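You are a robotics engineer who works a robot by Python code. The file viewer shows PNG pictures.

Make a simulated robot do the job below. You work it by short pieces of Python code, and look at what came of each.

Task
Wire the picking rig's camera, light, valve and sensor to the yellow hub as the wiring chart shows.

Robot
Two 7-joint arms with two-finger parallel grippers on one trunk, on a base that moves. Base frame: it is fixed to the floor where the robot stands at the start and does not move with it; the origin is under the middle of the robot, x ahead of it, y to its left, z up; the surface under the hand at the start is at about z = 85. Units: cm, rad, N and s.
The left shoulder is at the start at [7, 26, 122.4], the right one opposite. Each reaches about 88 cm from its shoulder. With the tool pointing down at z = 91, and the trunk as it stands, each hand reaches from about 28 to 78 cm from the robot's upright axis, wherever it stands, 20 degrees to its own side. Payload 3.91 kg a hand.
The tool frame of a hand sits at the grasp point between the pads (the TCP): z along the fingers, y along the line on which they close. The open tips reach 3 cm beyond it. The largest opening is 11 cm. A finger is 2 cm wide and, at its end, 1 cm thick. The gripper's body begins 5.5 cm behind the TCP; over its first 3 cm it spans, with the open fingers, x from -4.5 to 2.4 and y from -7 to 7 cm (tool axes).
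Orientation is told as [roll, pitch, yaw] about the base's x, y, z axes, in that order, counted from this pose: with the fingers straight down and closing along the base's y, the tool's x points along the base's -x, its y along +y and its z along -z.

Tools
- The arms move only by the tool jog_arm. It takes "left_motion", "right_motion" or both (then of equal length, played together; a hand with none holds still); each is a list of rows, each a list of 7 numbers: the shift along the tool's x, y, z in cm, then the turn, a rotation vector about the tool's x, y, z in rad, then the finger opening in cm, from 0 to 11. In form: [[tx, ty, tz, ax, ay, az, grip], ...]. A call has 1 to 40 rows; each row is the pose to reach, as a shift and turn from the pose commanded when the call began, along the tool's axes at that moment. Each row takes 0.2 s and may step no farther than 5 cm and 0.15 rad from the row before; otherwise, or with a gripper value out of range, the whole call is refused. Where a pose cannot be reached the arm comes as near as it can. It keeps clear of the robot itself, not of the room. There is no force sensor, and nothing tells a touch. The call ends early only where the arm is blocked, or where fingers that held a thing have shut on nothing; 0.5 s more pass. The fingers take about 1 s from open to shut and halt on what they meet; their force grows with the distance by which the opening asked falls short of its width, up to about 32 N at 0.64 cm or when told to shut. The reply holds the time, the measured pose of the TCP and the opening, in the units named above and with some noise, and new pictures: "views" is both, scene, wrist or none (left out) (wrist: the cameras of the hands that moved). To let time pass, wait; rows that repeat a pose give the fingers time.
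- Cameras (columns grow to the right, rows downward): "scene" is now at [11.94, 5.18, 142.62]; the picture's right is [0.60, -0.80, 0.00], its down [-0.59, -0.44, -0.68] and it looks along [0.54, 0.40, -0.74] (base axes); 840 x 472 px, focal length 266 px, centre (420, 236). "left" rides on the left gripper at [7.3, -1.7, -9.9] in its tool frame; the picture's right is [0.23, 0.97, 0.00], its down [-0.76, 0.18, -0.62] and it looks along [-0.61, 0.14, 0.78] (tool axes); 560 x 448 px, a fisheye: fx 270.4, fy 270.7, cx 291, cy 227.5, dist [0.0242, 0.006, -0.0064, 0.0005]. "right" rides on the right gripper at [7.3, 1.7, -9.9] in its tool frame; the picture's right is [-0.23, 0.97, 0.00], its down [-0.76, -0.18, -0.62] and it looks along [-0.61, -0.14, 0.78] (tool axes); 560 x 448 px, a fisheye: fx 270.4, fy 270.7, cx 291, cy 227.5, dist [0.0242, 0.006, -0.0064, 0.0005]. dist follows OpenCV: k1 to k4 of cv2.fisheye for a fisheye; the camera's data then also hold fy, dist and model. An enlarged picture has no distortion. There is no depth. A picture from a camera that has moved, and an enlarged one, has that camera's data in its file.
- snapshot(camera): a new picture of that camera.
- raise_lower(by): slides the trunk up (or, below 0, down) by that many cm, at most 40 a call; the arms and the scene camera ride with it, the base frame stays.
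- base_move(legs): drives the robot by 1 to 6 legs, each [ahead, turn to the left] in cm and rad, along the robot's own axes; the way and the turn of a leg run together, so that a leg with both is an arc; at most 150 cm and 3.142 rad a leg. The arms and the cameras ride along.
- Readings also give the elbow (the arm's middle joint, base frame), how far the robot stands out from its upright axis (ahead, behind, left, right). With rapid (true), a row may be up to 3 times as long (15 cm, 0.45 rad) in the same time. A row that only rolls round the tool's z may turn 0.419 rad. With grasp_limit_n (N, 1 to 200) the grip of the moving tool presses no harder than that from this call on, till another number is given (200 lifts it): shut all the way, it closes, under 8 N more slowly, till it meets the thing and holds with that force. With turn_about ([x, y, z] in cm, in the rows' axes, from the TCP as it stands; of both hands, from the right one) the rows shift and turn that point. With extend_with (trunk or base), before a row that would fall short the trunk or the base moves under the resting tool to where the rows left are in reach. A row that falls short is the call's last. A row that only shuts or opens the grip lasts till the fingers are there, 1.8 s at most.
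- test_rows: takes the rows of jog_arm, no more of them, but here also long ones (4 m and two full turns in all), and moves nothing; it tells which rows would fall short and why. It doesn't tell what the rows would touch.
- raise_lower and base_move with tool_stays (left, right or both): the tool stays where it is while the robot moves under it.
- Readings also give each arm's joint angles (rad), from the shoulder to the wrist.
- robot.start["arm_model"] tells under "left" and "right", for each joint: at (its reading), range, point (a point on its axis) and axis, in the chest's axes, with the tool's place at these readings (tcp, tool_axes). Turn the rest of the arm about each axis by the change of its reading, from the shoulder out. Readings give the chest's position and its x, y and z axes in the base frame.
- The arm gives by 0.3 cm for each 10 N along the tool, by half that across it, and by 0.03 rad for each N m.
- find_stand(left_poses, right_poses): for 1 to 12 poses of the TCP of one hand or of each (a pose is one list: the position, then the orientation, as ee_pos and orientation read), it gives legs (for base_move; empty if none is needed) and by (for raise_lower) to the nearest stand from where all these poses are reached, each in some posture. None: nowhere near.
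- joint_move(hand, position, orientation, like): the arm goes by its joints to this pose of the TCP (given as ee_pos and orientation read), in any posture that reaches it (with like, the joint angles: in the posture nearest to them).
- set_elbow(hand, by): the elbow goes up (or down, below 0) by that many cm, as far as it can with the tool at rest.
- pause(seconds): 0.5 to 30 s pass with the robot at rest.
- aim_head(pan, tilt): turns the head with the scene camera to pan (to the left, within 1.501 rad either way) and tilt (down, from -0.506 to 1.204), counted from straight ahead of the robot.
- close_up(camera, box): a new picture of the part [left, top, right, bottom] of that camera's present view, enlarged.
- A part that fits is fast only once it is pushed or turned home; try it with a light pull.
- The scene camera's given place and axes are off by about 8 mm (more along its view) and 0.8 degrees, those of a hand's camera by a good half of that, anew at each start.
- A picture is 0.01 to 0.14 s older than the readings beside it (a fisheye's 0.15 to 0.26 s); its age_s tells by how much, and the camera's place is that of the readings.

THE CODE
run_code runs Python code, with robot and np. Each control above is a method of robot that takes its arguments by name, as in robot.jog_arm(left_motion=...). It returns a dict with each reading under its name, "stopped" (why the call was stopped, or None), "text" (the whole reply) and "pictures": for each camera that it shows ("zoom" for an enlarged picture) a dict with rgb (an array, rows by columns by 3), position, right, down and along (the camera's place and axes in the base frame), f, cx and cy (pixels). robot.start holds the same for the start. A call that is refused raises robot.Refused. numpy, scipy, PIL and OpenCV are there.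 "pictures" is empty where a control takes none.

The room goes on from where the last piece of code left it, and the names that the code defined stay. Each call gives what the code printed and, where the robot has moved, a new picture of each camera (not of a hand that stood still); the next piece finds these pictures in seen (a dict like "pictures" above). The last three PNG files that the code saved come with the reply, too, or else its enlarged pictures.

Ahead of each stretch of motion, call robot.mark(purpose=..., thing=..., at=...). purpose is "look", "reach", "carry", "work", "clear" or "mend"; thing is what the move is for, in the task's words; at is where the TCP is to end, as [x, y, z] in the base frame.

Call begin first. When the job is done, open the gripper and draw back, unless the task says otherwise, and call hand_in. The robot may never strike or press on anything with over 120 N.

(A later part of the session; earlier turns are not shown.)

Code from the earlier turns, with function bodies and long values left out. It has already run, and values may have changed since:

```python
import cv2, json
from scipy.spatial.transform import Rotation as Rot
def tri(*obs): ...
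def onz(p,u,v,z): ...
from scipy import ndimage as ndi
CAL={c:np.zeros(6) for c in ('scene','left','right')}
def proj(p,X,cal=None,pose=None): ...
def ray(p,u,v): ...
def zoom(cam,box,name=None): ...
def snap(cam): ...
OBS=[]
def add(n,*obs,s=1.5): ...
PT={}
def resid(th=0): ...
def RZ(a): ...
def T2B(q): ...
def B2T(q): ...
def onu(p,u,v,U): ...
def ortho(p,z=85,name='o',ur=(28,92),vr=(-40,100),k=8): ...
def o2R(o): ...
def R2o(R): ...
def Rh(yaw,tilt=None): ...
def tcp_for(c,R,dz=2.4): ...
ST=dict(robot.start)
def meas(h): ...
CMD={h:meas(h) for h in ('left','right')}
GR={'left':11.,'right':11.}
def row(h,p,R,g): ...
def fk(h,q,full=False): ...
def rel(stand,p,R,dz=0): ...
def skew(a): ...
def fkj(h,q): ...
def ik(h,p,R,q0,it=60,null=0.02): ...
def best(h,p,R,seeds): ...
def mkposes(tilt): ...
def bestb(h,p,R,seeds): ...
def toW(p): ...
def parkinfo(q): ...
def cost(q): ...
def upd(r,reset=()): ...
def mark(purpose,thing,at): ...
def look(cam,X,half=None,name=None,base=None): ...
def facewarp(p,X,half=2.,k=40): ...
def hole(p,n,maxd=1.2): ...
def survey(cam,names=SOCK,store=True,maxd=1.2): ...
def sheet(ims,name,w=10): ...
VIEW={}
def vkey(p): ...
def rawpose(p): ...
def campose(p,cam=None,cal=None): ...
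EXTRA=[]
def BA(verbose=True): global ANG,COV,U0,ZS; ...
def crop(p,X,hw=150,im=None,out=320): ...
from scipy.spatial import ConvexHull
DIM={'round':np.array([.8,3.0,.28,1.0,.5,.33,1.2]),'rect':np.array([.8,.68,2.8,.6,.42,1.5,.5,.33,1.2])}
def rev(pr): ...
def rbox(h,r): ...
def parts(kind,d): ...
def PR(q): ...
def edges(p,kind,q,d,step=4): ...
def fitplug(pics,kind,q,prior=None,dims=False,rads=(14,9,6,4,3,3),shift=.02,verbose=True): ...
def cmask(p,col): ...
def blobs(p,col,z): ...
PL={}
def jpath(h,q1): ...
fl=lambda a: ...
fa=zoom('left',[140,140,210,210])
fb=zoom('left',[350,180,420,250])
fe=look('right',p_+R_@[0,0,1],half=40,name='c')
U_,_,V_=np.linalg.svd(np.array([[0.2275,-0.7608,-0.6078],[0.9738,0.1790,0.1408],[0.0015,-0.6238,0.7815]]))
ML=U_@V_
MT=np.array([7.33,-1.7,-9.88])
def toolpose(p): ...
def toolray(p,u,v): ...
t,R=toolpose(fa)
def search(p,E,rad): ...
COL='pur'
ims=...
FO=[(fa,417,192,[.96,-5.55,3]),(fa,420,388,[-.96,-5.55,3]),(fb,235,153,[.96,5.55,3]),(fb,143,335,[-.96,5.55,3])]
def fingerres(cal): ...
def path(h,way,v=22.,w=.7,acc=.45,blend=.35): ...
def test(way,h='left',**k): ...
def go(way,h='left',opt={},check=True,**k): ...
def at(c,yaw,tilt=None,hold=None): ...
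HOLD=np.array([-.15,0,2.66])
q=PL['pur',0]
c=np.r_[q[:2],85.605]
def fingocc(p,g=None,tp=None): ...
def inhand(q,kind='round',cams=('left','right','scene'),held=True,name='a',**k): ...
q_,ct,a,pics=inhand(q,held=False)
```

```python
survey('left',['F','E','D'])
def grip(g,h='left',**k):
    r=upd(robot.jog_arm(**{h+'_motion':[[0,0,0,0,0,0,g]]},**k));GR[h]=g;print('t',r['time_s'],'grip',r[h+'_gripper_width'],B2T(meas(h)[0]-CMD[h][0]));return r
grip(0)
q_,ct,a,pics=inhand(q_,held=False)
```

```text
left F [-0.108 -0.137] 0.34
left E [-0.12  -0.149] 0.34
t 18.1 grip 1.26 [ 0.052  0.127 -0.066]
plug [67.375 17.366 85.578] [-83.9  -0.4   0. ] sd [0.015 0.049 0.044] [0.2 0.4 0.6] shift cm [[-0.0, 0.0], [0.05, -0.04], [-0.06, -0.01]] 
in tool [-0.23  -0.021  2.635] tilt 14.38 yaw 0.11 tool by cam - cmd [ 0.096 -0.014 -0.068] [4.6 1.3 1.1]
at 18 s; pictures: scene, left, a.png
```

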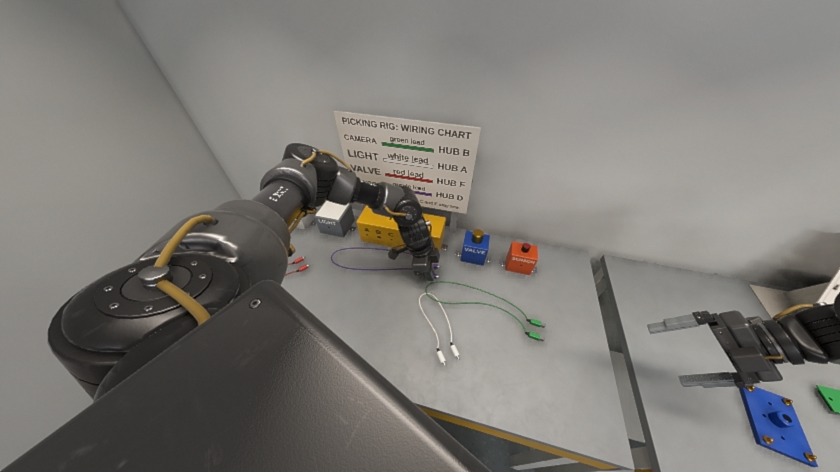

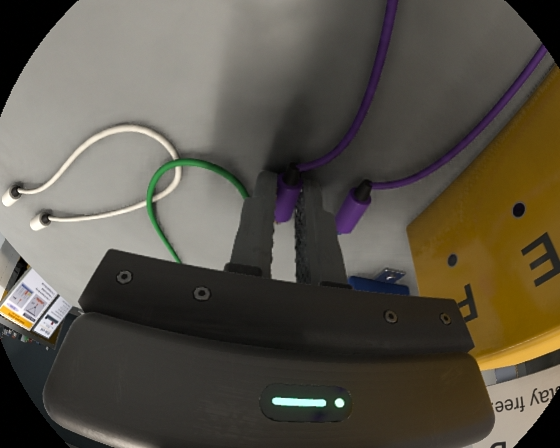

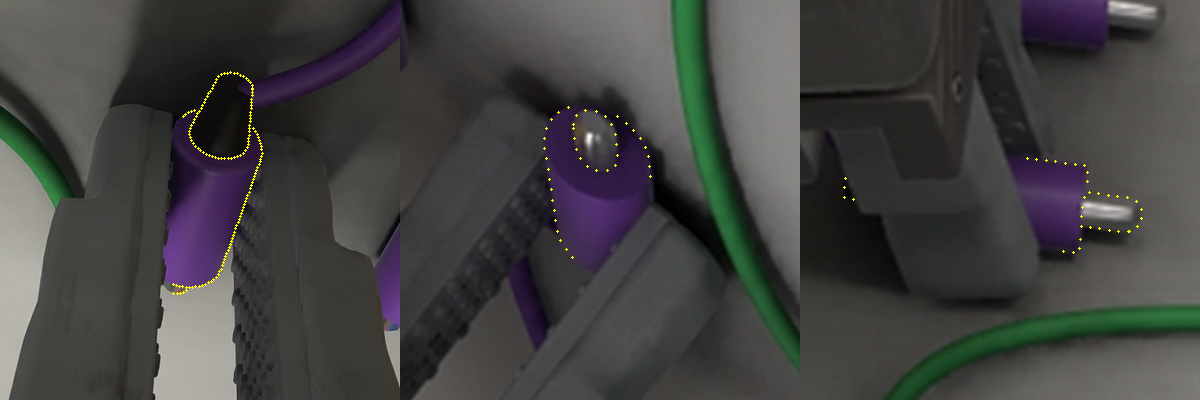

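```python
S=B2T(PT['D']);H=np.array([-.23,0,2.66]);TL=np.radians(14.6)
mark('carry','purple lead to hub D',at(S+[-3.9,0,0],0,TL,H)[0])
go([(*at(c+[0,0,3.8],q[3]),0,12),(*at(S+[-6.5,0,0.3],-.1,TL,H),0),(*at(S+[-3.9,0,0],0,TL,H),0,8)])
ims=survey('left',['F','E','D','C','B','A'])+survey('right',['sensor','valve','F','E','D']);sheet(ims,'b');BA()
q_,ct,a,pics=inhand(np.r_[S+[-3.9,0,0],0,0,0])
```

```text
t 21.7 rows 16 at [71.09 29.32 91.86] err [ 0.01 -0.08 -0.09] [ 0. -0.  1.] grip 1.26 q [1.206, 0.969, -1.703, 1.585, -0.981, -0.417, 2.496]
left F [0.088 0.192] 0.34
left E [0.04  0.191] 0.33
left B [-0.112  0.2  ] 1.15
left A [-0.167  0.192] 0.33
right sensor [ 0.019 -0.101] 0.34
right valve [-0.001 -0.101] 0.29
right F [-0.03  -0.111] 0.33
right E [-0.032 -0.113] 0.33
right D [-0.064 -0.106] 0.34
rms 0.42 max 2.2 ang 10.94 U0 75.898 ZS 89.434 [-9.359  5.659 20.427 24.928 29.435 33.941 38.447 42.948 57.706 72.721]
scene [-0.616 -0.553 -0.441] [ 2.402 -4.628 -3.783] +- [0.15  0.294 0.105]
left [ 0.216 -0.176 -0.581] [-6.008  2.801  5.35 ] +- [0.035 0.035 0.054]
right [-0.193  0.334 -0.076] [-4.239 -7.144 -0.806] +- [0.086 0.109 0.09 ]
   scene [-0.001 -0.001 -0.011] [0.048 0.033 0.301]
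   left [ 0.012 -0.045 -0.024] [ 0.016  0.509 -0.533]
   right [-0.     0.017 -0.02 ] [-0.634  0.081 -0.649]
   left [ 0.033  0.048 -0.119] [0.059 0.3   0.386]
   left [ 0.012 -0.129 -0.015] [ 0.682  0.203 -0.23 ]
   right [-0.01   0.013 -0.024] [-0.416  0.033 -0.623]
plug [71.896 29.535 89.388] [-0.1 -0.2  0. ] sd [0.048 0.01  0.044] [0.2 0.4 0.6] shift cm [[0.0, -0.0], [0.01, -0.04], [0.06, -0.04]] 
in tool [-0.224 -0.004  2.638] tilt 14.23 yaw -0.12 tool by cam - cmd [-0.044  0.103 -0.061] [0.8 2.9 0.2]
at 22 s; pictures: scene, left, b.png, a.png
```

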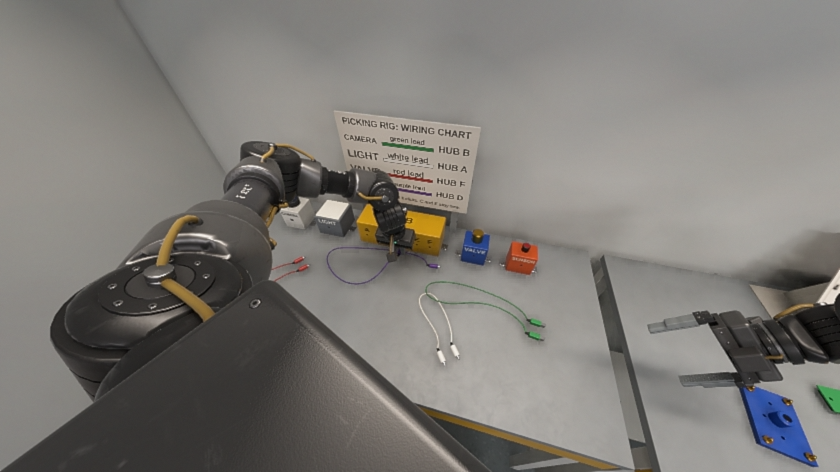

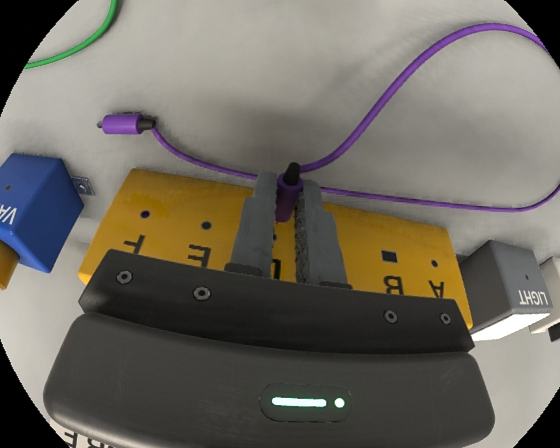

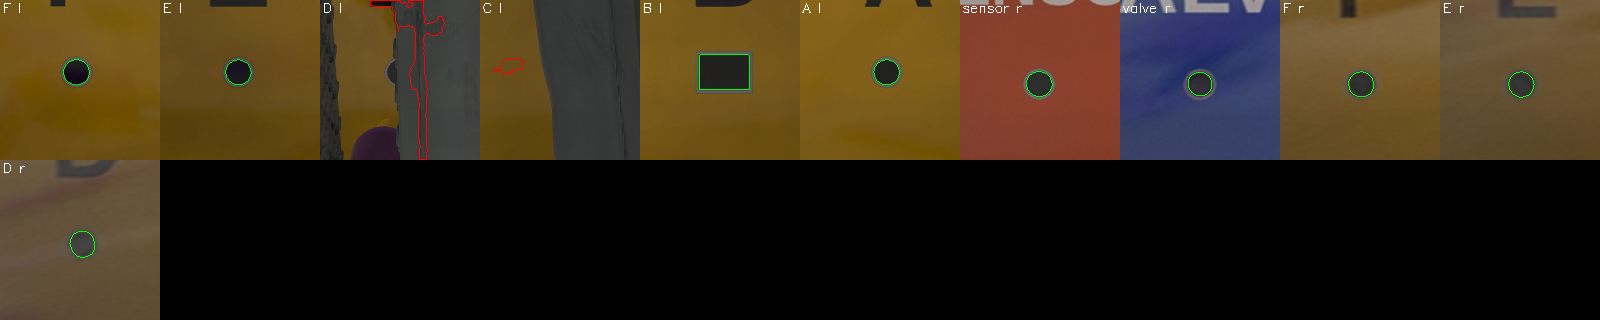

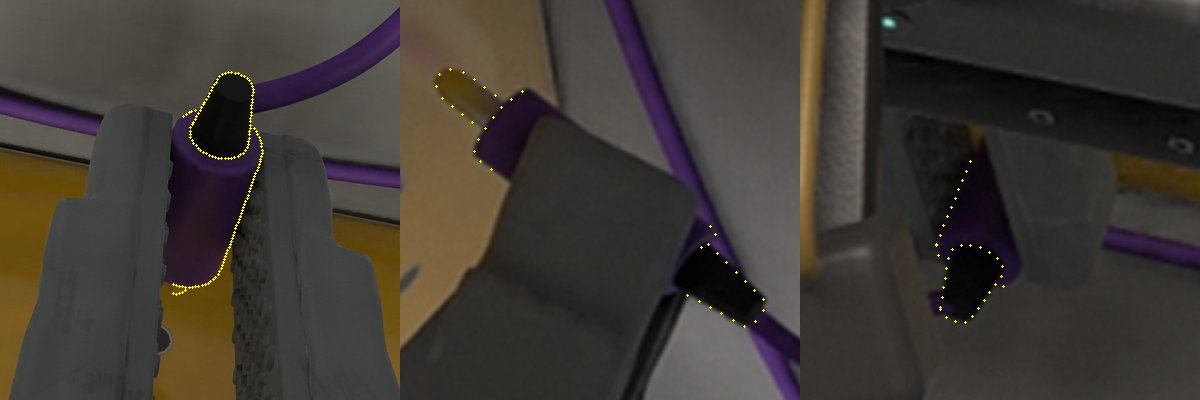

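```python
def shifted(d,rot=None):
    p,R=CMD['left']
    if rot is not None:
        c=p+R@HOLD;R=Rot.from_rotvec(T2B(rot)).as_matrix()@R;p=c-R@HOLD
    return p+T2B(d),R
S=B2T(PT['D']);d=S+[-2.65,0,0]-q_[:3];print(d)
mark('work','purple lead into hub D',shifted(d+[1.4,0,0])[0])
go([(*shifted(d),0,4)])
ims=survey('left',['F','E','B','A'])+survey('right',['sensor','valve','F','E']);BA(False)
q_,ct,a,pics=inhand(np.r_[S+[-2.65,0,0],0,0,0]);print(B2T(PT['D'])-q_[:3])
```

```text
[ 1.352 -0.1    0.044]
t 22.8 rows 4 at [72.41 29.39 91.93] err [-0.    0.06 -0.06] [ 0.  2. -1.] grip 1.26 q [1.211, 0.949, -1.696, 1.527, -0.981, -0.391, 2.464]
left F [ 0.06  -0.052] 0.33
left E [ 0.034 -0.039] 0.33
left B [-0.05 -0.05] 1.17
left A [-0.054 -0.049] 0.34
right sensor [ 0.021 -0.014] 0.34
right valve [ 0.028 -0.007] 0.3
right F [ 0.07 -0.02] 0.33
right E [ 0.044 -0.007] 0.33
rms 0.44 max 2.3 ang 10.93 U0 75.909 ZS 89.416 [-9.357  5.667 20.443 24.945 29.453 33.962 38.467 42.972 57.735 72.759]
plug [73.195 29.43  89.454] [-0.2  0.   0. ] sd [0.045 0.01  0.042] [0.2 0.4 0.6] shift cm [[0.0, -0.0], [-0.02, -0.03], [0.06, -0.02]] 
in tool [-0.179 -0.009  2.574] tilt 14.53 yaw -0.22 tool by cam - cmd [-0.037  0.092 -0.09 ] [ 1.6  1.5 -0.9]
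[ 2.715  0.023 -0.041]
at 23 s; pictures: scene, left, a.png
```

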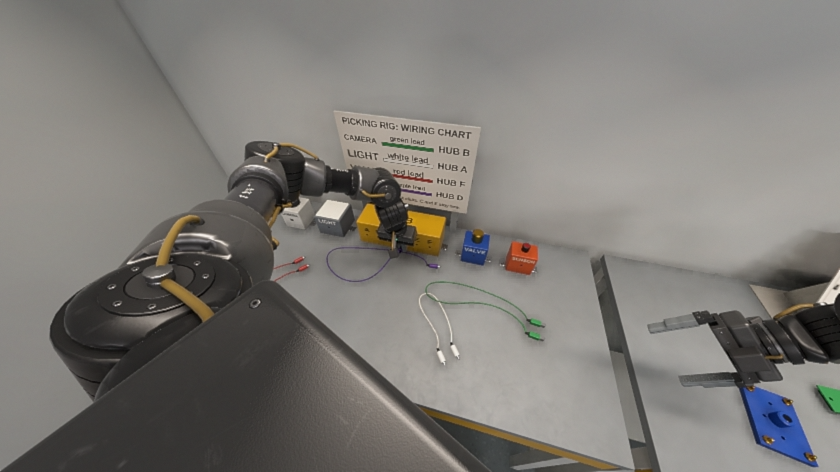

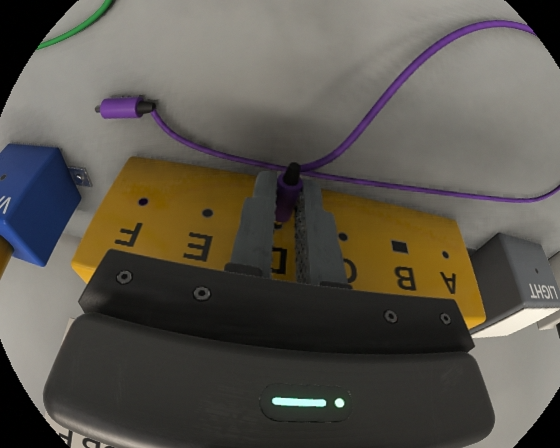

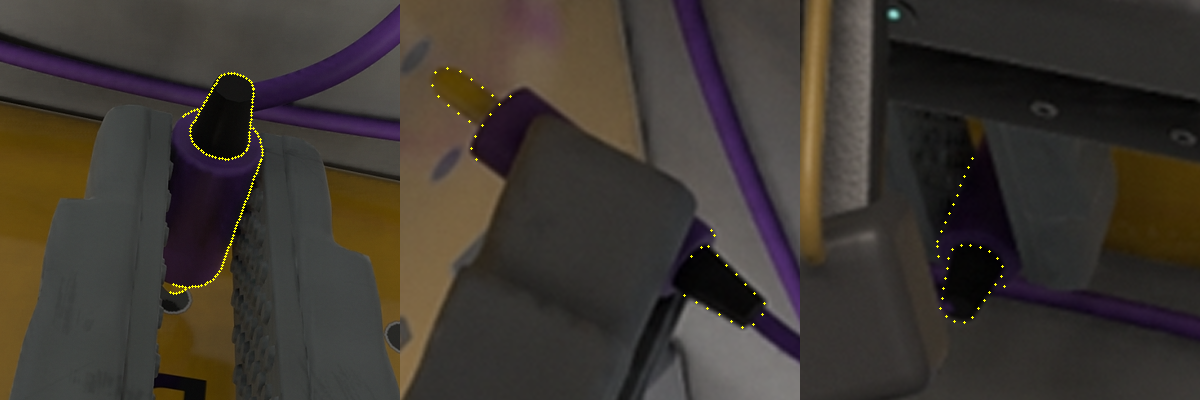

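```python
go([(*shifted([1.5,.02,-.02]),0,2)])
def quick(names,cam='left'):
    import io,contextlib
    with contextlib.redirect_stdout(io.StringIO()):
        survey(cam,names);survey('right',['sensor','valve','F','E'])
    BA(False)
quick(['F','E','B','A'])
q_,ct,a,pics=inhand(np.r_[S+[-1.45,0,0],0,0,0]);print(B2T(PT['D'])-q_[:3])
```

```text
t 24.6 rows 7 at [73.33 29.3  91.98] err [-0.59 -0.07  0.01] [ 4. 11. -3.] grip 1.26 q [1.216, 0.929, -1.691, 1.47, -0.988, -0.358, 2.433]
rms 0.46 max 2.7 ang 10.9 U0 75.883 ZS 89.391 [-9.322  5.698 20.47  24.972 29.479 33.988 38.492 42.998 57.761 72.787]
plug [74.061 29.473 89.438] [-0.2  0.4 -0. ] sd [0.044 0.011 0.042] [0.3 0.4 0.6] shift cm [[-0.0, -0.0], [-0.01, -0.02], [0.01, -0.01]] 
in tool [-0.203 -0.008  2.599] tilt 14.34 yaw -0.11 tool by cam - cmd [-0.662  0.075 -0.06 ] [ 4.1 11.4 -3.4]
[ 1.823  0.006 -0.049]
at 25 s; pictures: scene, left, a.png
```

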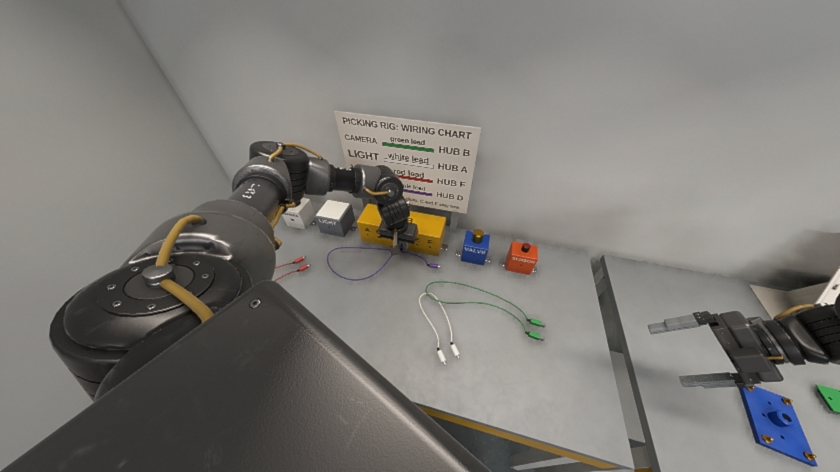

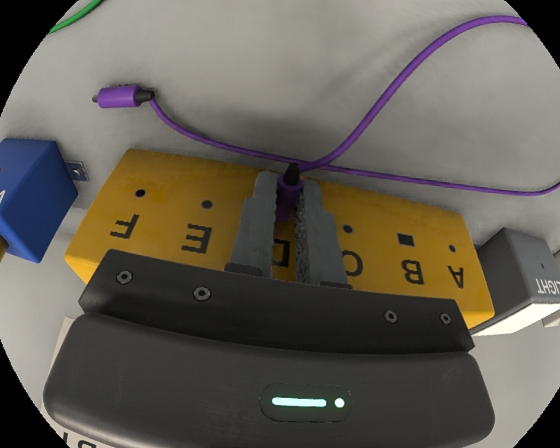

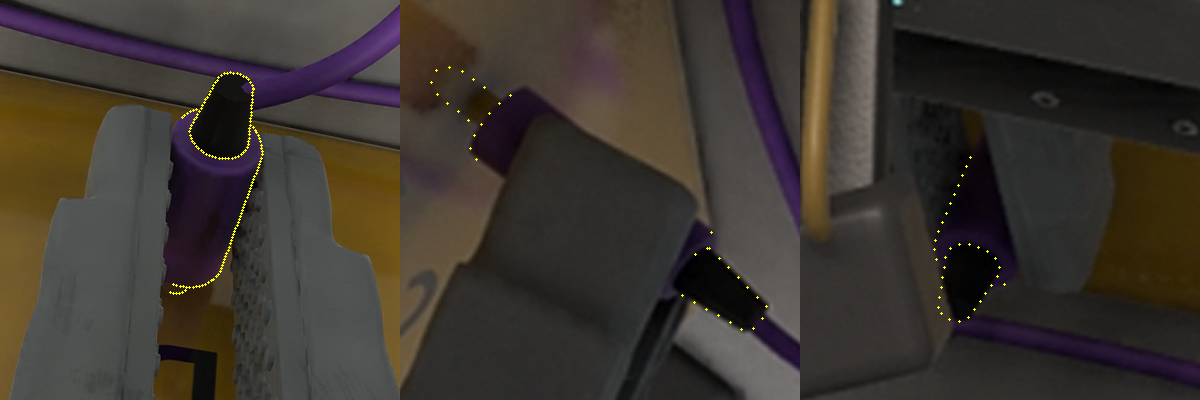

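```python
def bright(im,g=.55): return (255*(im/255.)**g).astype(np.uint8)
def detail(X,cams=('left','right','scene'),w=2.5,name='c',n=4,out=500):
    ims=[]
    for cam in cams:
        b=snap(cam);ps=[look(cam,X,base=b,half=dict(left=50,right=20,scene=25)[cam]) for _ in range(n)];p=ps[0];im=np.mean([x['rgb'] for x in ps],0).astype(np.uint8)
        ims.append(bright(crop(p,X,p['f']*w/((X-p['position'])@p['along']),im=im,out=out)))
    sheet(ims,name)
detail(PT['D'])
print(ST['text'])
look('right',PT['D']+[0,0,8],half=60,name='b');
```

```text
time_s: 24.6
left_ee_pos: [66.44, 42.67, 91.98]
left_orientation: [0.004, -0.244, 0.187]
left_gripper_width: 1.26
left_joint angles: [1.216, 0.929, -1.691, 1.47, -0.988, -0.358, 2.433]
left_elbow: [45.13, 56.19, 127.68]
right_ee_pos: [55.23, -25.67, 104.63]
right_orientation: [-0.672, -0.382, 2.997]
right_gripper_width: 11.0
right_joint angles: [1.522, 0.525, -1.957, 1.049, -1.108, 0.915, -0.88]
right_elbow: [36.49, -40.79, 133.77]
left joints allow a turn about the tool's z of: [5.76, -0.698]
trunk travel left (down, up): [-88.0, 6.0]
robot x, y, heading: [4.57, 9.22, -0.201]
stands out: [69.3, 28.4, 61.5, 50.5]
chest position: [4.32, 9.0, 136.84]
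chest axes: [[0.9805, -0.1965, 0.0018], [0.1965, 0.9805, 0.0007], [-0.0019, -0.0003, 1.0]]
head pan, tilt: [0.639, 0.829]
at 25 s; pictures: c.png, b.png
```

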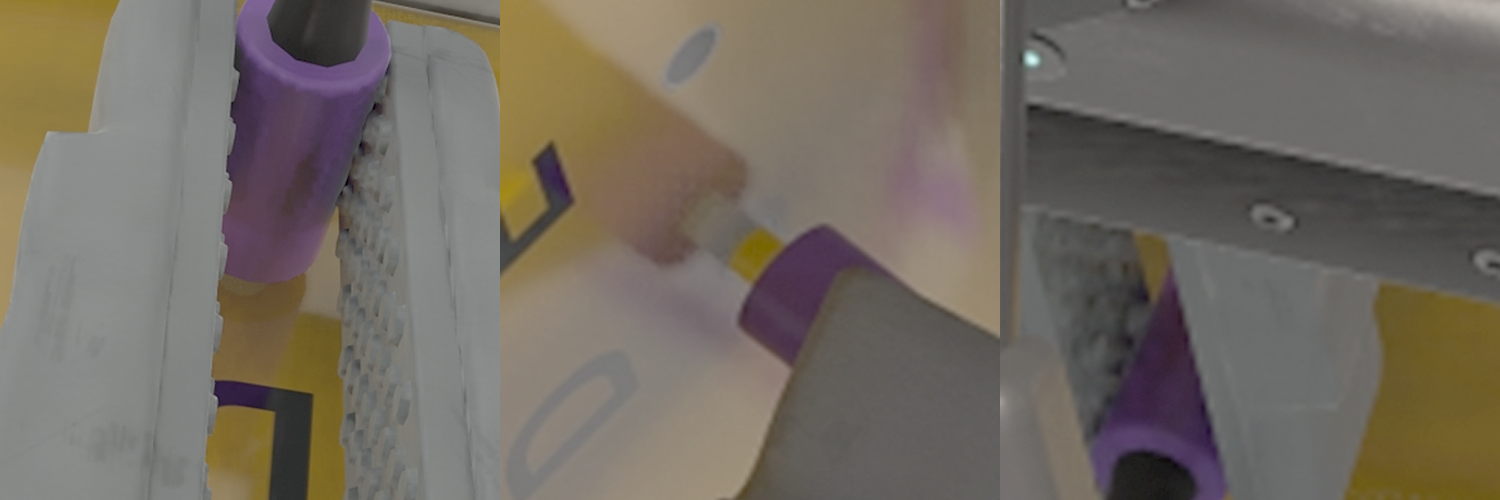

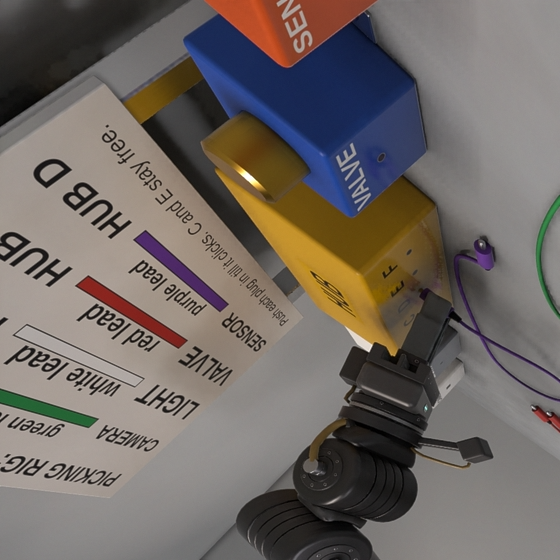

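```python
go([(*shifted([.7,0,0]),0,2)])
quick(['F','E','B','A'])
q_,ct,a,pics=inhand(np.r_[S+[-1.5,0,0],0,0,0]);print(B2T(PT['D'])-q_[:3]);detail(PT['D']);print(ST['chest position'],ST['robot x, y, heading'])
```

```text
t 25.7 rows 5 at [73.59 29.46 92.03] err [-1.01  0.06  0.06] [ 3. 18. -5.] grip 1.26 q [1.218, 0.92, -1.689, 1.442, -0.99, -0.339, 2.416]
rms 0.47 max 2.7 ang 10.92 U0 75.884 ZS 89.396 [-9.337  5.686 20.457 24.959 29.465 33.973 38.477 42.981 57.741 72.762]
plug [74.514 29.487 89.35 ] [-0.2  2.5  0. ] sd [0.061 0.017 0.085] [0.4 1.2 0.6] shift cm [[0.0, -0.0], [-0.03, 0.01], [0.01, 0.01]] 
in tool [-0.221  0.007  2.709] tilt 16.09 yaw 0.11 tool by cam - cmd [-0.946  0.097 -0.04 ] [ 3.3 17.  -6.4]
[ 1.371 -0.021  0.043]
[4.21, 8.94, 136.86] [4.57, 9.22, -0.203]
at 26 s; pictures: scene, left, a.png, c.png
```

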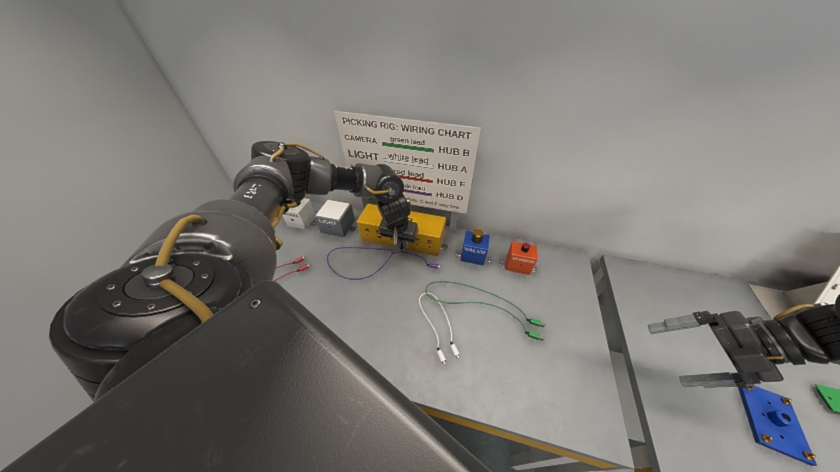

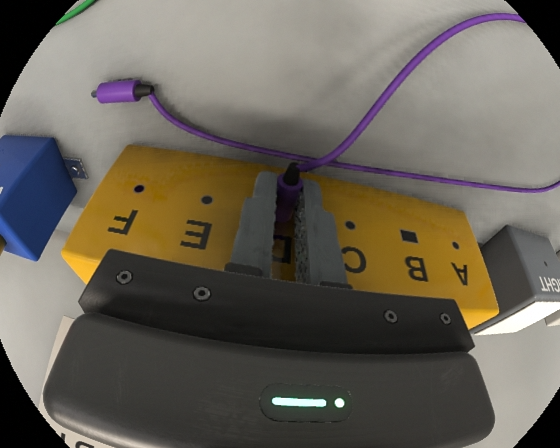

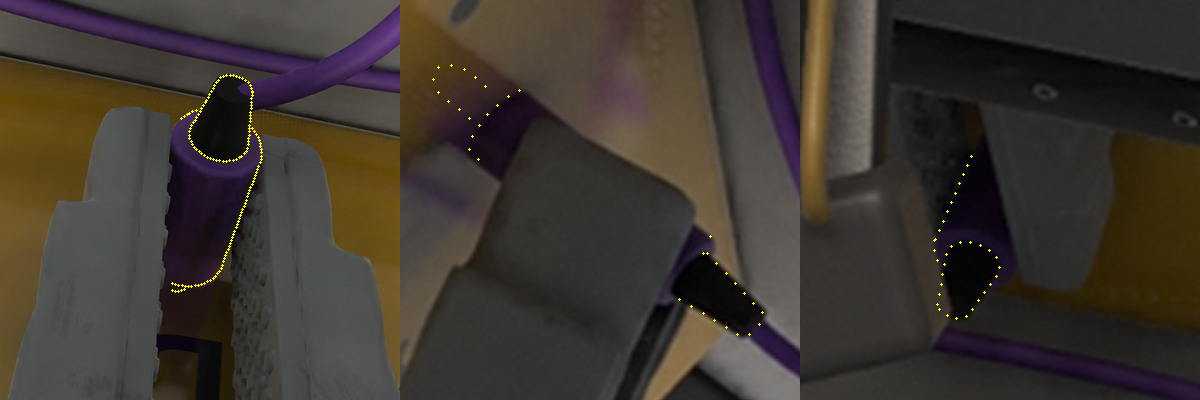

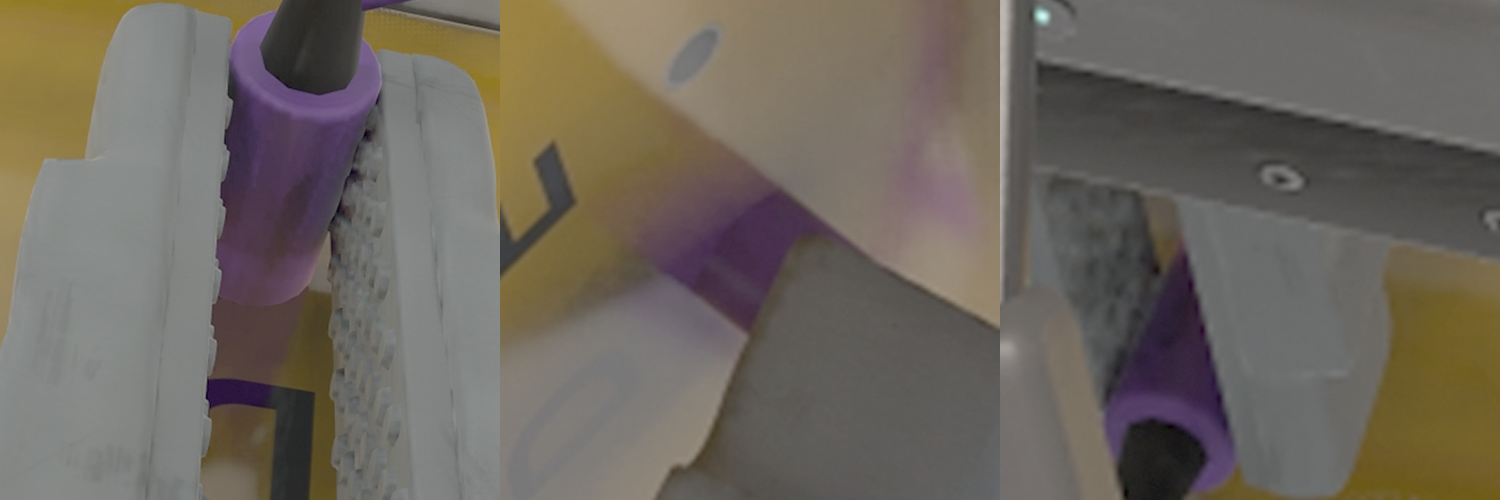

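```python
go([(*shifted([-1.13,0,0]),0,3)])
quick(['F','E','B','A'])
q_,ct,a,pics=inhand(np.r_[S+[-1.45,0,0],0,0,0]);print(B2T(PT['D'])-q_[:3]);detail(PT['D']);print(ST['chest position'])
q=PL['pur',1];pics=[look(c,T2B(q[:3]),half=50 if c=='left' else None) for c in('left','right','scene')]
PL['pur',1],d,im=fitplug(pics,'round',q,shift=.04);sheet(im,'b')
```

```text
t 27.0 rows 5 at [73.56 29.43 91.98] err [0.08 0.05 0.01] [ 2. -0.  0.] grip 1.26 q [1.211, 0.934, -1.684, 1.478, -0.981, -0.372, 2.433]
rms 0.47 max 2.7 ang 10.9 U0 75.872 ZS 89.401 [-9.311  5.708 20.475 24.977 29.482 33.99  38.493 42.997 57.756 72.776]
plug [74.494 29.489 89.34 ] [0.1 1.5 0. ] sd [0.062 0.017 0.086] [0.4 1.3 0.6] shift cm [[0.0, -0.0], [-0.02, 0.01], [-0.0, 0.01]] 
in tool [-0.211  0.008  2.691] tilt 16.09 yaw 0.13 tool by cam - cmd [ 0.145  0.072 -0.08 ] [ 2.2  0.9 -1.4]
[ 1.379 -0.006  0.058]
[4.61, 9.15, 136.89]
plug [71.324 17.948 85.599] [-84.1   0.1   0. ] sd [0.023 0.029 0.033] [0.3 0.5 0.6] shift cm [[0.0, 0.0], [-0.0, 0.01], [0.01, 0.02]]
at 27 s; pictures: scene, a.png, c.png, b.png
```

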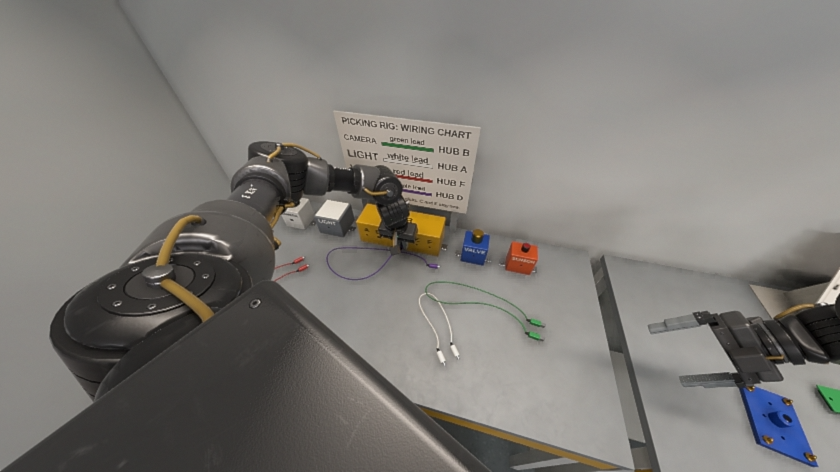

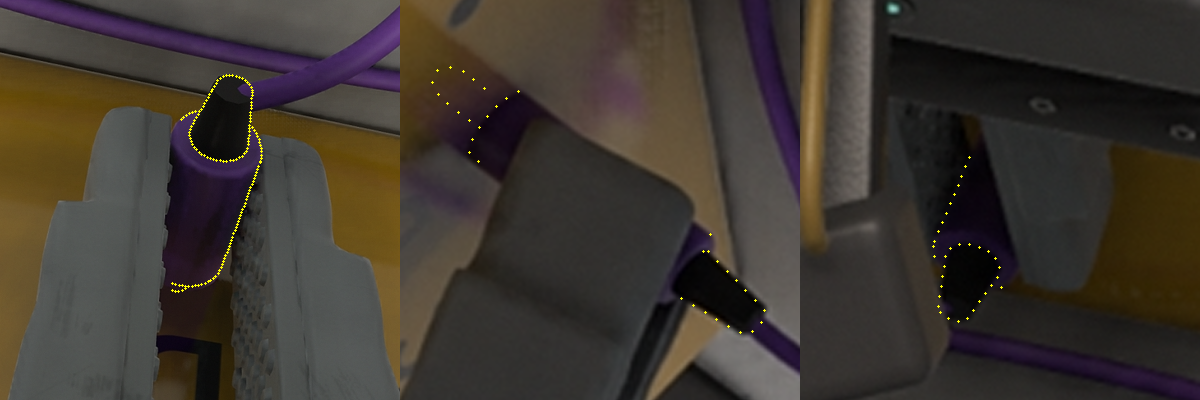

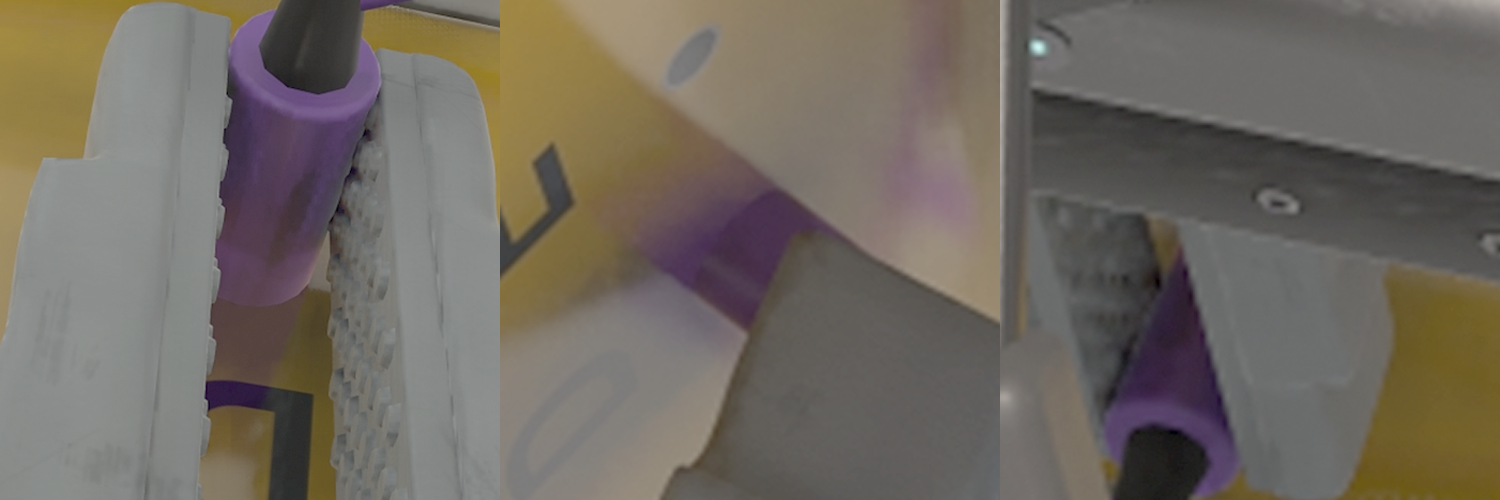

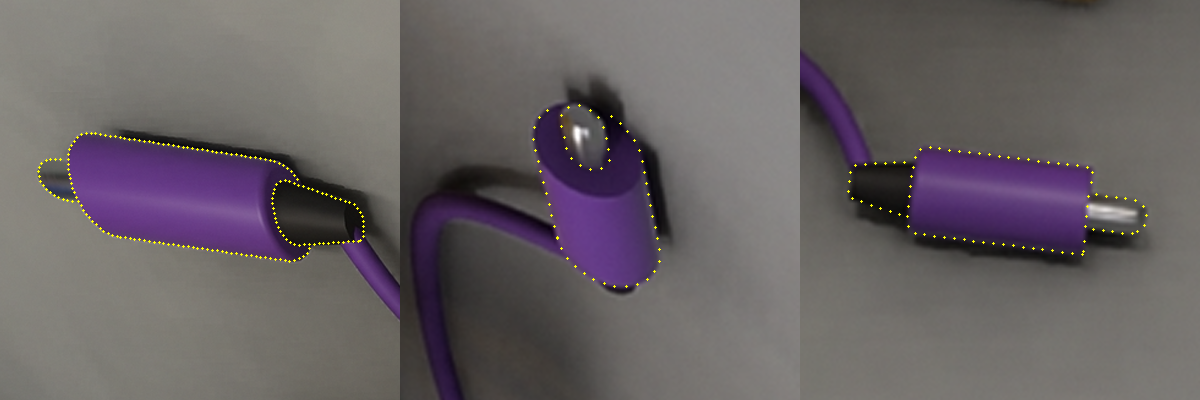

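```python
bl=snap('left')
for uv in [(109,250),(459,300),(80,307),(474,346),(44,400),(494,415)]:
    o,d=toolray(bl,*uv);print(uv,o+d*(-5.5-o[2])/d[2],o+d*(2.2-o[0])/d[0])
t,R=toolpose(fa)
for uv in [(48,412),(75,352),(345,555),(362,505),(370,478),(103,338)]:
    o,d=ray(fe,*uv);o=R.T@(o-t);d=R.T@d;print(uv,[(o+d*(x-o[0])/d[0]).round(2) for x in(-2,2)])
```

```text
(109, 250) [ 2.196 -5.577 -5.5  ] [ 2.2   -5.574 -5.504]
(459, 300) [ 2.257  5.808 -5.5  ] [ 2.2    5.883 -5.452]
(80, 307) [-1.894 -8.263 -5.5  ] [ 2.2   -5.464 -7.485]
(474, 346) [-1.398 10.231 -5.5  ] [ 2.2    5.638 -7.338]
(44, 400) [-73.022 -55.199  -5.5  ] [ 2.2   -5.345 -9.9  ]
(494, 415) [-39.832  57.764  -5.5  ] [ 2.2    5.456 -9.67 ]
(48, 412) [array([-2.  ,  5.67, -9.72]), array([  2.  ,   7.13, -10.81])]
(75, 352) [array([-2.  ,  6.18, -6.72]), array([ 2.  ,  7.68, -7.62])]
(345, 555) [array([-2.  , -6.76, -8.64]), array([ 2.  , -6.08, -9.66])]
(362, 505) [array([-2.  , -6.06, -6.01]), array([ 2.  , -5.34, -6.86])]
(370, 478) [array([-2.  , -5.65, -4.63]), array([ 2.  , -4.91, -5.39])]
(103, 338) [array([-2.  ,  5.7 , -5.51]), array([ 2.  ,  7.17, -6.33])]
at 27 s; pictures: none, as the robot has not moved
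```

```python
def release(n,up=3.5,g=2.6):
    p,R=shifted([.12,0,0]);mark('clear',n,p-R[:,2]*up)
    go([(p,R,g)],acc=.2)
    return (p-R[:,2]*up,R,g,14)
q=PL['pur',1];lat=np.array([-np.sin(q[3]),np.cos(q[3]),0]);c=np.r_[q[:2],85.6]-2.1*lat;print(c)
w=release('purple plug in hub D')
mark('reach','purple lead, second plug',at(c,q[3])[0])
go([w,(*at(c+[0,0,5],q[3]),6.4),(*at(c,q[3]),6.4,7)])
q_,ct,a,pics=inhand(q,held=False);detail(PT['D'])
```

```text
[69.236 17.732 85.6  ]
t 28.3 rows 3 at [73.59 29.55 91.91] err [ 0.01  0.14 -0.06] [ 1. -0. -0.] grip 2.65 q [1.211, 0.934, -1.684, 1.475, -0.979, -0.372, 2.431]
t 32.2 rows 18 at [69.12 18.51 88.22] err [-0.03 -0.06  0.09] [-1. -4. -1.] grip 6.26 q [1.243, 0.771, -1.869, 1.398, -0.775, -0.026, 1.091]
plug [71.308 17.987 85.417] [-83.8   0.3  -0. ] sd [0.017 0.038 0.035] [0.2 0.3 0.6] shift cm [[-0.0, -0.0], [-0.2, 0.15], [0.06, -0.11]] 
in tool [-0.069  2.066  2.743] tilt 15.26 yaw 0.27 tool by cam - cmd [ 0.011 -0.016 -0.091] [ 0.7 -4.6  0.4]
Traceback (most recent call last):
  File "code36", line 10, in <module>
    q_,ct,a,pics=inhand(q,held=False);detail(PT['D'])
                                      ~~~~~~^^^^^^^^^
  File "code32", line 6, in detail
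    b=snap(cam);ps=[look(cam,X,base=b,half=dict(left=50,right=20,scene=25)[cam]) for _ in range(n)];p=ps[0];im=np.mean([x['rgb'] for x in ps],0).astype(np.uint8)
                                                                                                                        ~^^^^^^^
TypeError: 'NoneType' object is not subscriptable
at 32 s; pictures: scene, left, a.png
```

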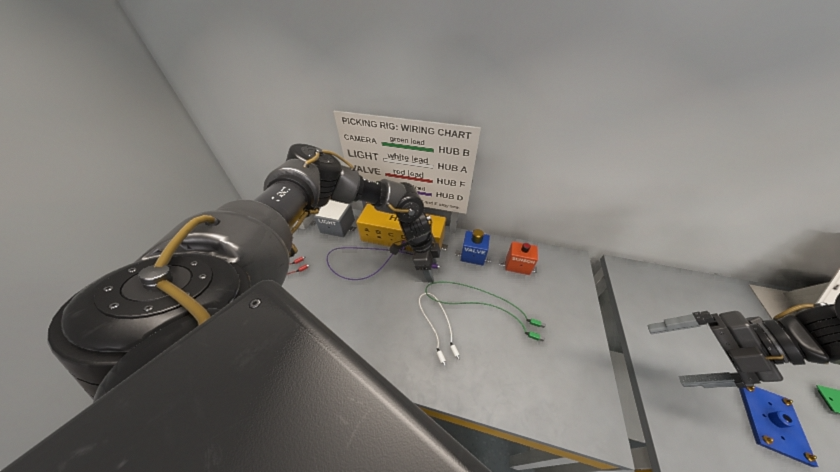

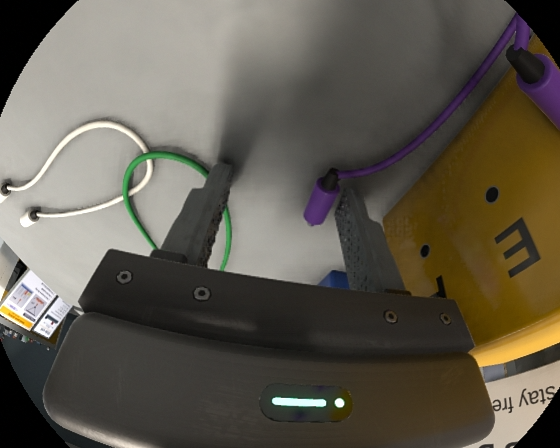

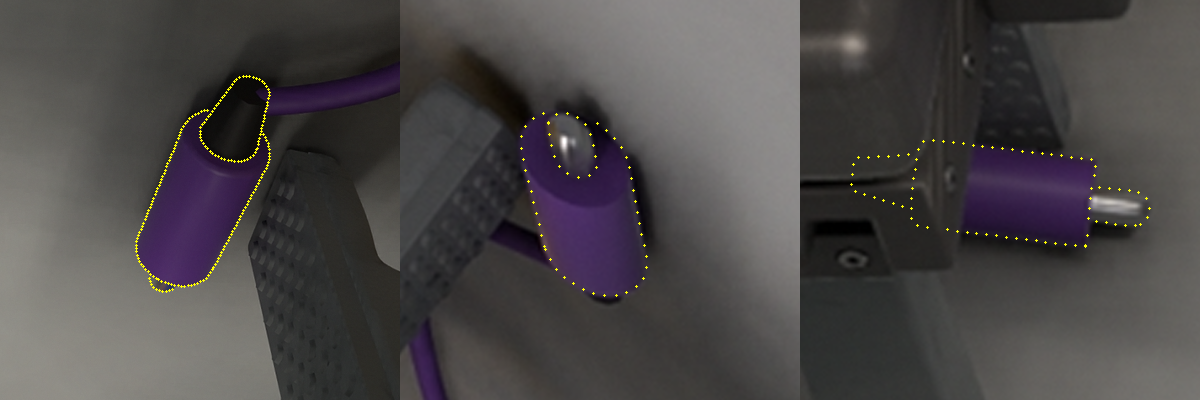

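```python
def detail(X,cams=('left','right','scene'),w=2.5,name='c',n=1,out=500):
    ims=[]
    for cam in cams:
        p=look(cam,X,half=dict(left=50,right=20,scene=25)[cam]*w/2.5)
        if p is not None: ims.append(bright(crop(p,X,p['f']*w/((X-p['position'])@p['along']),out=out)))
    sheet(ims,name)
r=upd(robot.jog_arm(left_motion=[[0,0,0,0,0,0,g] for g in (5.5,4.8,4.1,3.4,2.7,2.0,1.4,0,0)]));GR['left']=0;print(r['left_gripper_width'])
q_,ct,a,pics=inhand(np.r_[c,q[3],0,0])
```

```text
1.26
plug [69.085 17.825 85.635] [-84.3  -0.1   0. ] sd [0.015 0.051 0.046] [0.2 0.4 0.6] shift cm [[-0.0, -0.0], [-0.15, -0.04], [-0.01, -0.03]] 
in tool [-0.008 -0.011  2.557] tilt 14.73 yaw -0.13 tool by cam - cmd [-0.123 -0.077 -0.026] [ 3.2 -0.3 -1.3]
at 36 s; pictures: scene, left, a.png
```

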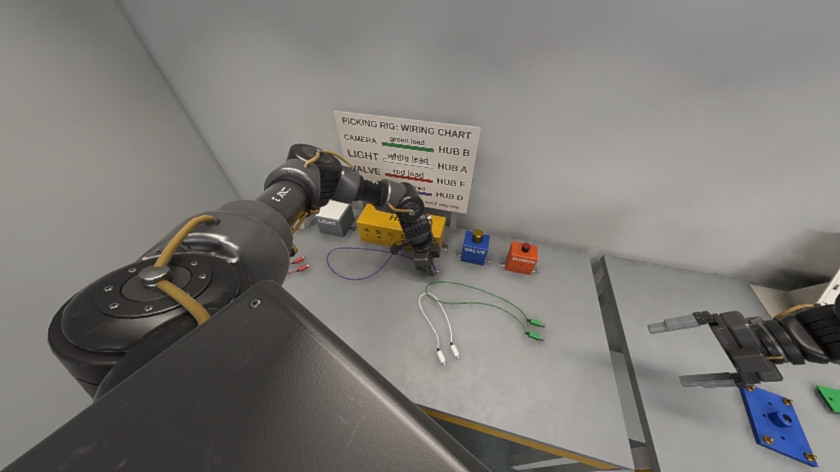

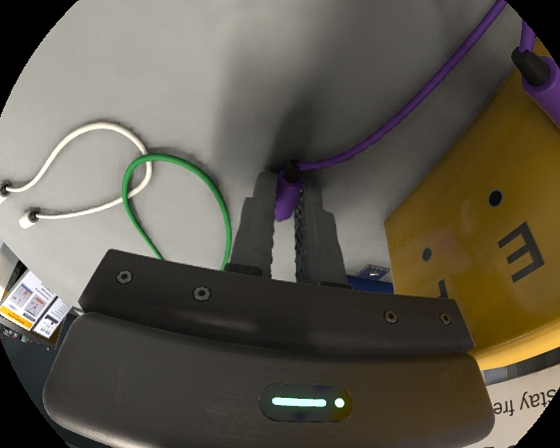

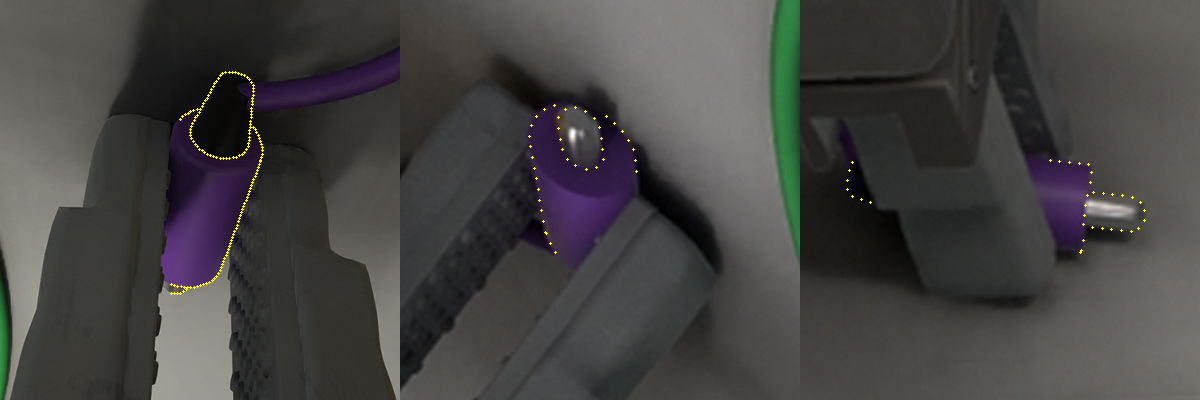

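```python
S=B2T(PT['sensor']);H=np.array([-.03,0,2.6]);TL=np.radians(15)
mark('carry','purple lead to the sensor',at(S+[-3.2,0,0],0,TL,H)[0])
go([(*at(c+[-.6,0,4],q[3]),0,12),(*at(S+[-6.5,.5,0.3],-.1,TL,H),0),(*at(S+[-3.2,-.12,0.05],0,TL,H),0,8)])
ims=survey('left',['sensor','valve','F'])+survey('right',['sensor','valve','F','E','C'])+survey('scene');sheet(ims,'b',9);BA()
q_,ct,a,pics=inhand(np.r_[S+[-3.2,0,0],0,0,0]);print(B2T(PT['sensor'])-q_[:3])
```

```text
t 39.6 rows 16 at [72.04 -9.47 92.06] err [ 0.07 -0.04  0.1 ] [-0. -4. -4.] grip 1.21 q [1.246, -0.129, -1.606, 0.422, -1.108, -0.346, 2.45]
left sensor [-0.024  0.009] 0.31
left valve [-0.111 -0.009] 0.32
left F [-0.155  0.01 ] 0.35
right sensor [0.045 0.054] 0.33
right E [-0.115  0.128] 0.33
right C [-0.137  0.131] 0.32
scene A [-0.022 -0.002] 0.32
scene light [-0.014  0.01 ] 0.25
scene camera [-0.014 -0.   ] 1.21
rms 0.47 max 2.7 ang 10.92 U0 75.883 ZS 89.404 [-9.334  5.679 20.455 24.96  29.467 33.975 38.48  42.984 57.747 72.771]
scene [-0.638 -0.478 -0.445] [ 2.954 -4.471 -3.505] +- [0.14  0.287 0.091]
left [ 0.236 -0.163 -0.6  ] [-5.663  1.993  5.303] +- [0.028 0.033 0.044]
right [-0.216  0.215 -0.083] [-4.296 -7.025  0.934] +- [0.078 0.1   0.07 ]
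   right [ 0.04  -0.057  0.05 ] [ 0.716 -2.427  1.483]
   left [ 0.032 -0.007  0.048] [-0.005  0.114  0.37 ]
   right [ 0.011 -0.023 -0.06 ] [0.4   1.18  0.163]
   left [ 0.027  0.008 -0.062] [ 0.001 -0.185  0.02 ]
   right [ 0.017 -0.022 -0.048] [0.169 1.124 0.134]
   scene [-0.005 -0.001  0.003] [ 0.019 -0.07  -0.018]
plug [72.679 -9.4   88.976] [-0.5 -9.9 -0. ] sd [0.038 0.009 0.036] [0.3 0.5 0.6] shift cm [[-0.0, -0.0], [-0.04, -0.01], [0.01, -0.02]] 
in tool [ 0.174 -0.007  2.985] tilt 5.29 yaw -0.23 tool by cam - cmd [ 0.104  0.058 -0.055] [ 1.2 -2.6 -4.3]
[3.2   0.067 0.432]
at 40 s; pictures: scene, left, b.png, a.png
```

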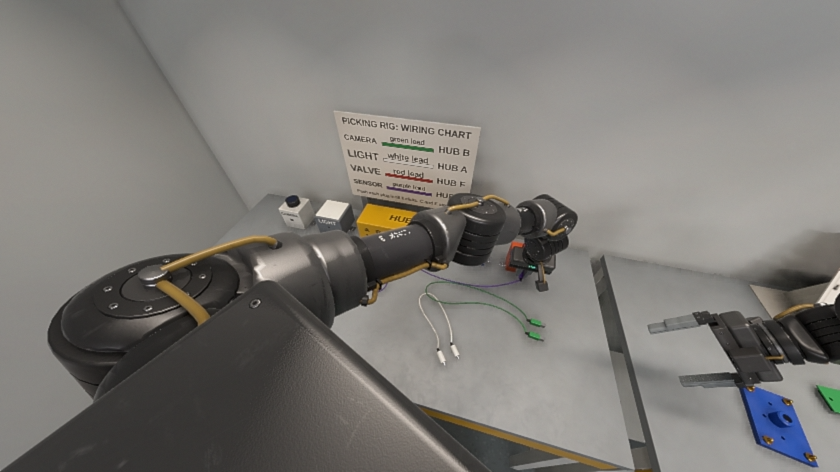

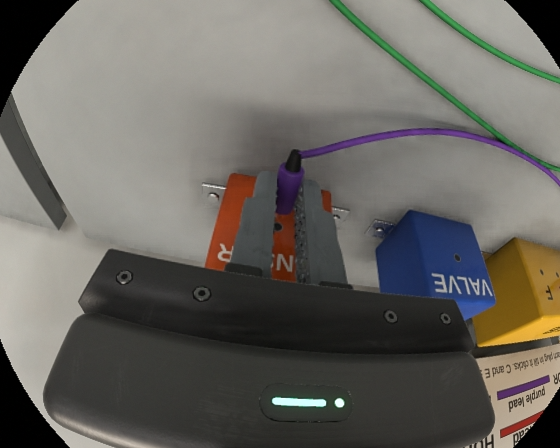

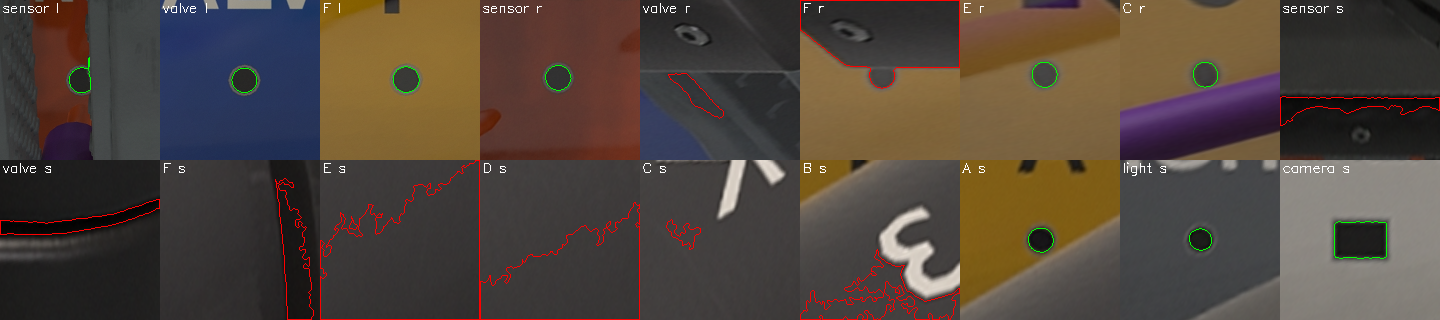

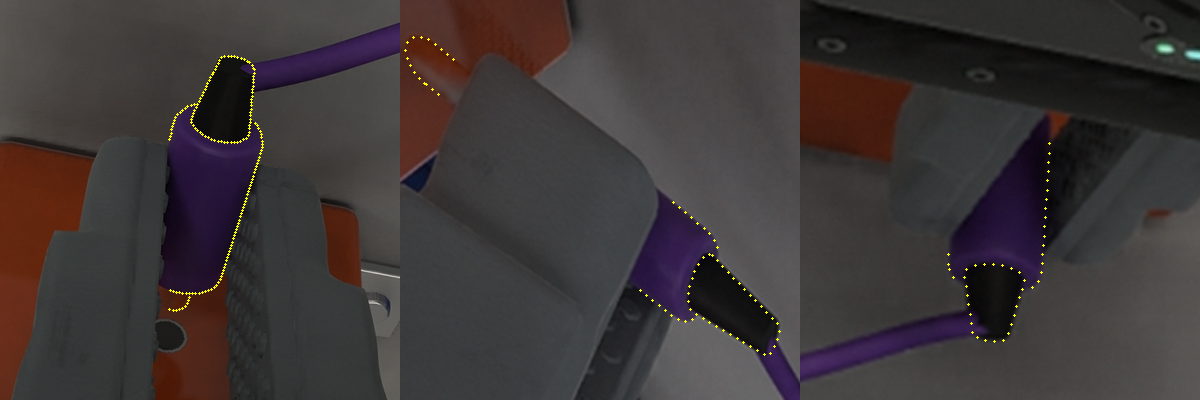

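```python
OBS[:]=[o for o in OBS if not(o[0]=='sensor' and vkey(o[1])==vkey(pics[0]))]
a_=look('right',T2B([68,15,86]),half=60);b_=look('right',T2B([72,-9.4,89]),half=25);c_=look('left',T2B([72.7,-9.4,89]),half=45)
sheet([bright(x['rgb'],.7) for x in(a_,b_,c_)],'a')
look('scene',T2B([66,20,86]),half=130,name='b')
print(robot.snapshot(camera='left')['text'])
for tl in (5.3,10,15):
    print(tl,test([(*at(S+[-3.2,0,0],0,np.radians(tl),ct),0),(*at(S+[-.5,0,0],0,np.radians(tl),ct),0)]))
```

```text
taken
5.3 every row is in reach
10 every row is in reach
15 every row is in reach
at 40 s; pictures: scene, a.png, b.png
```

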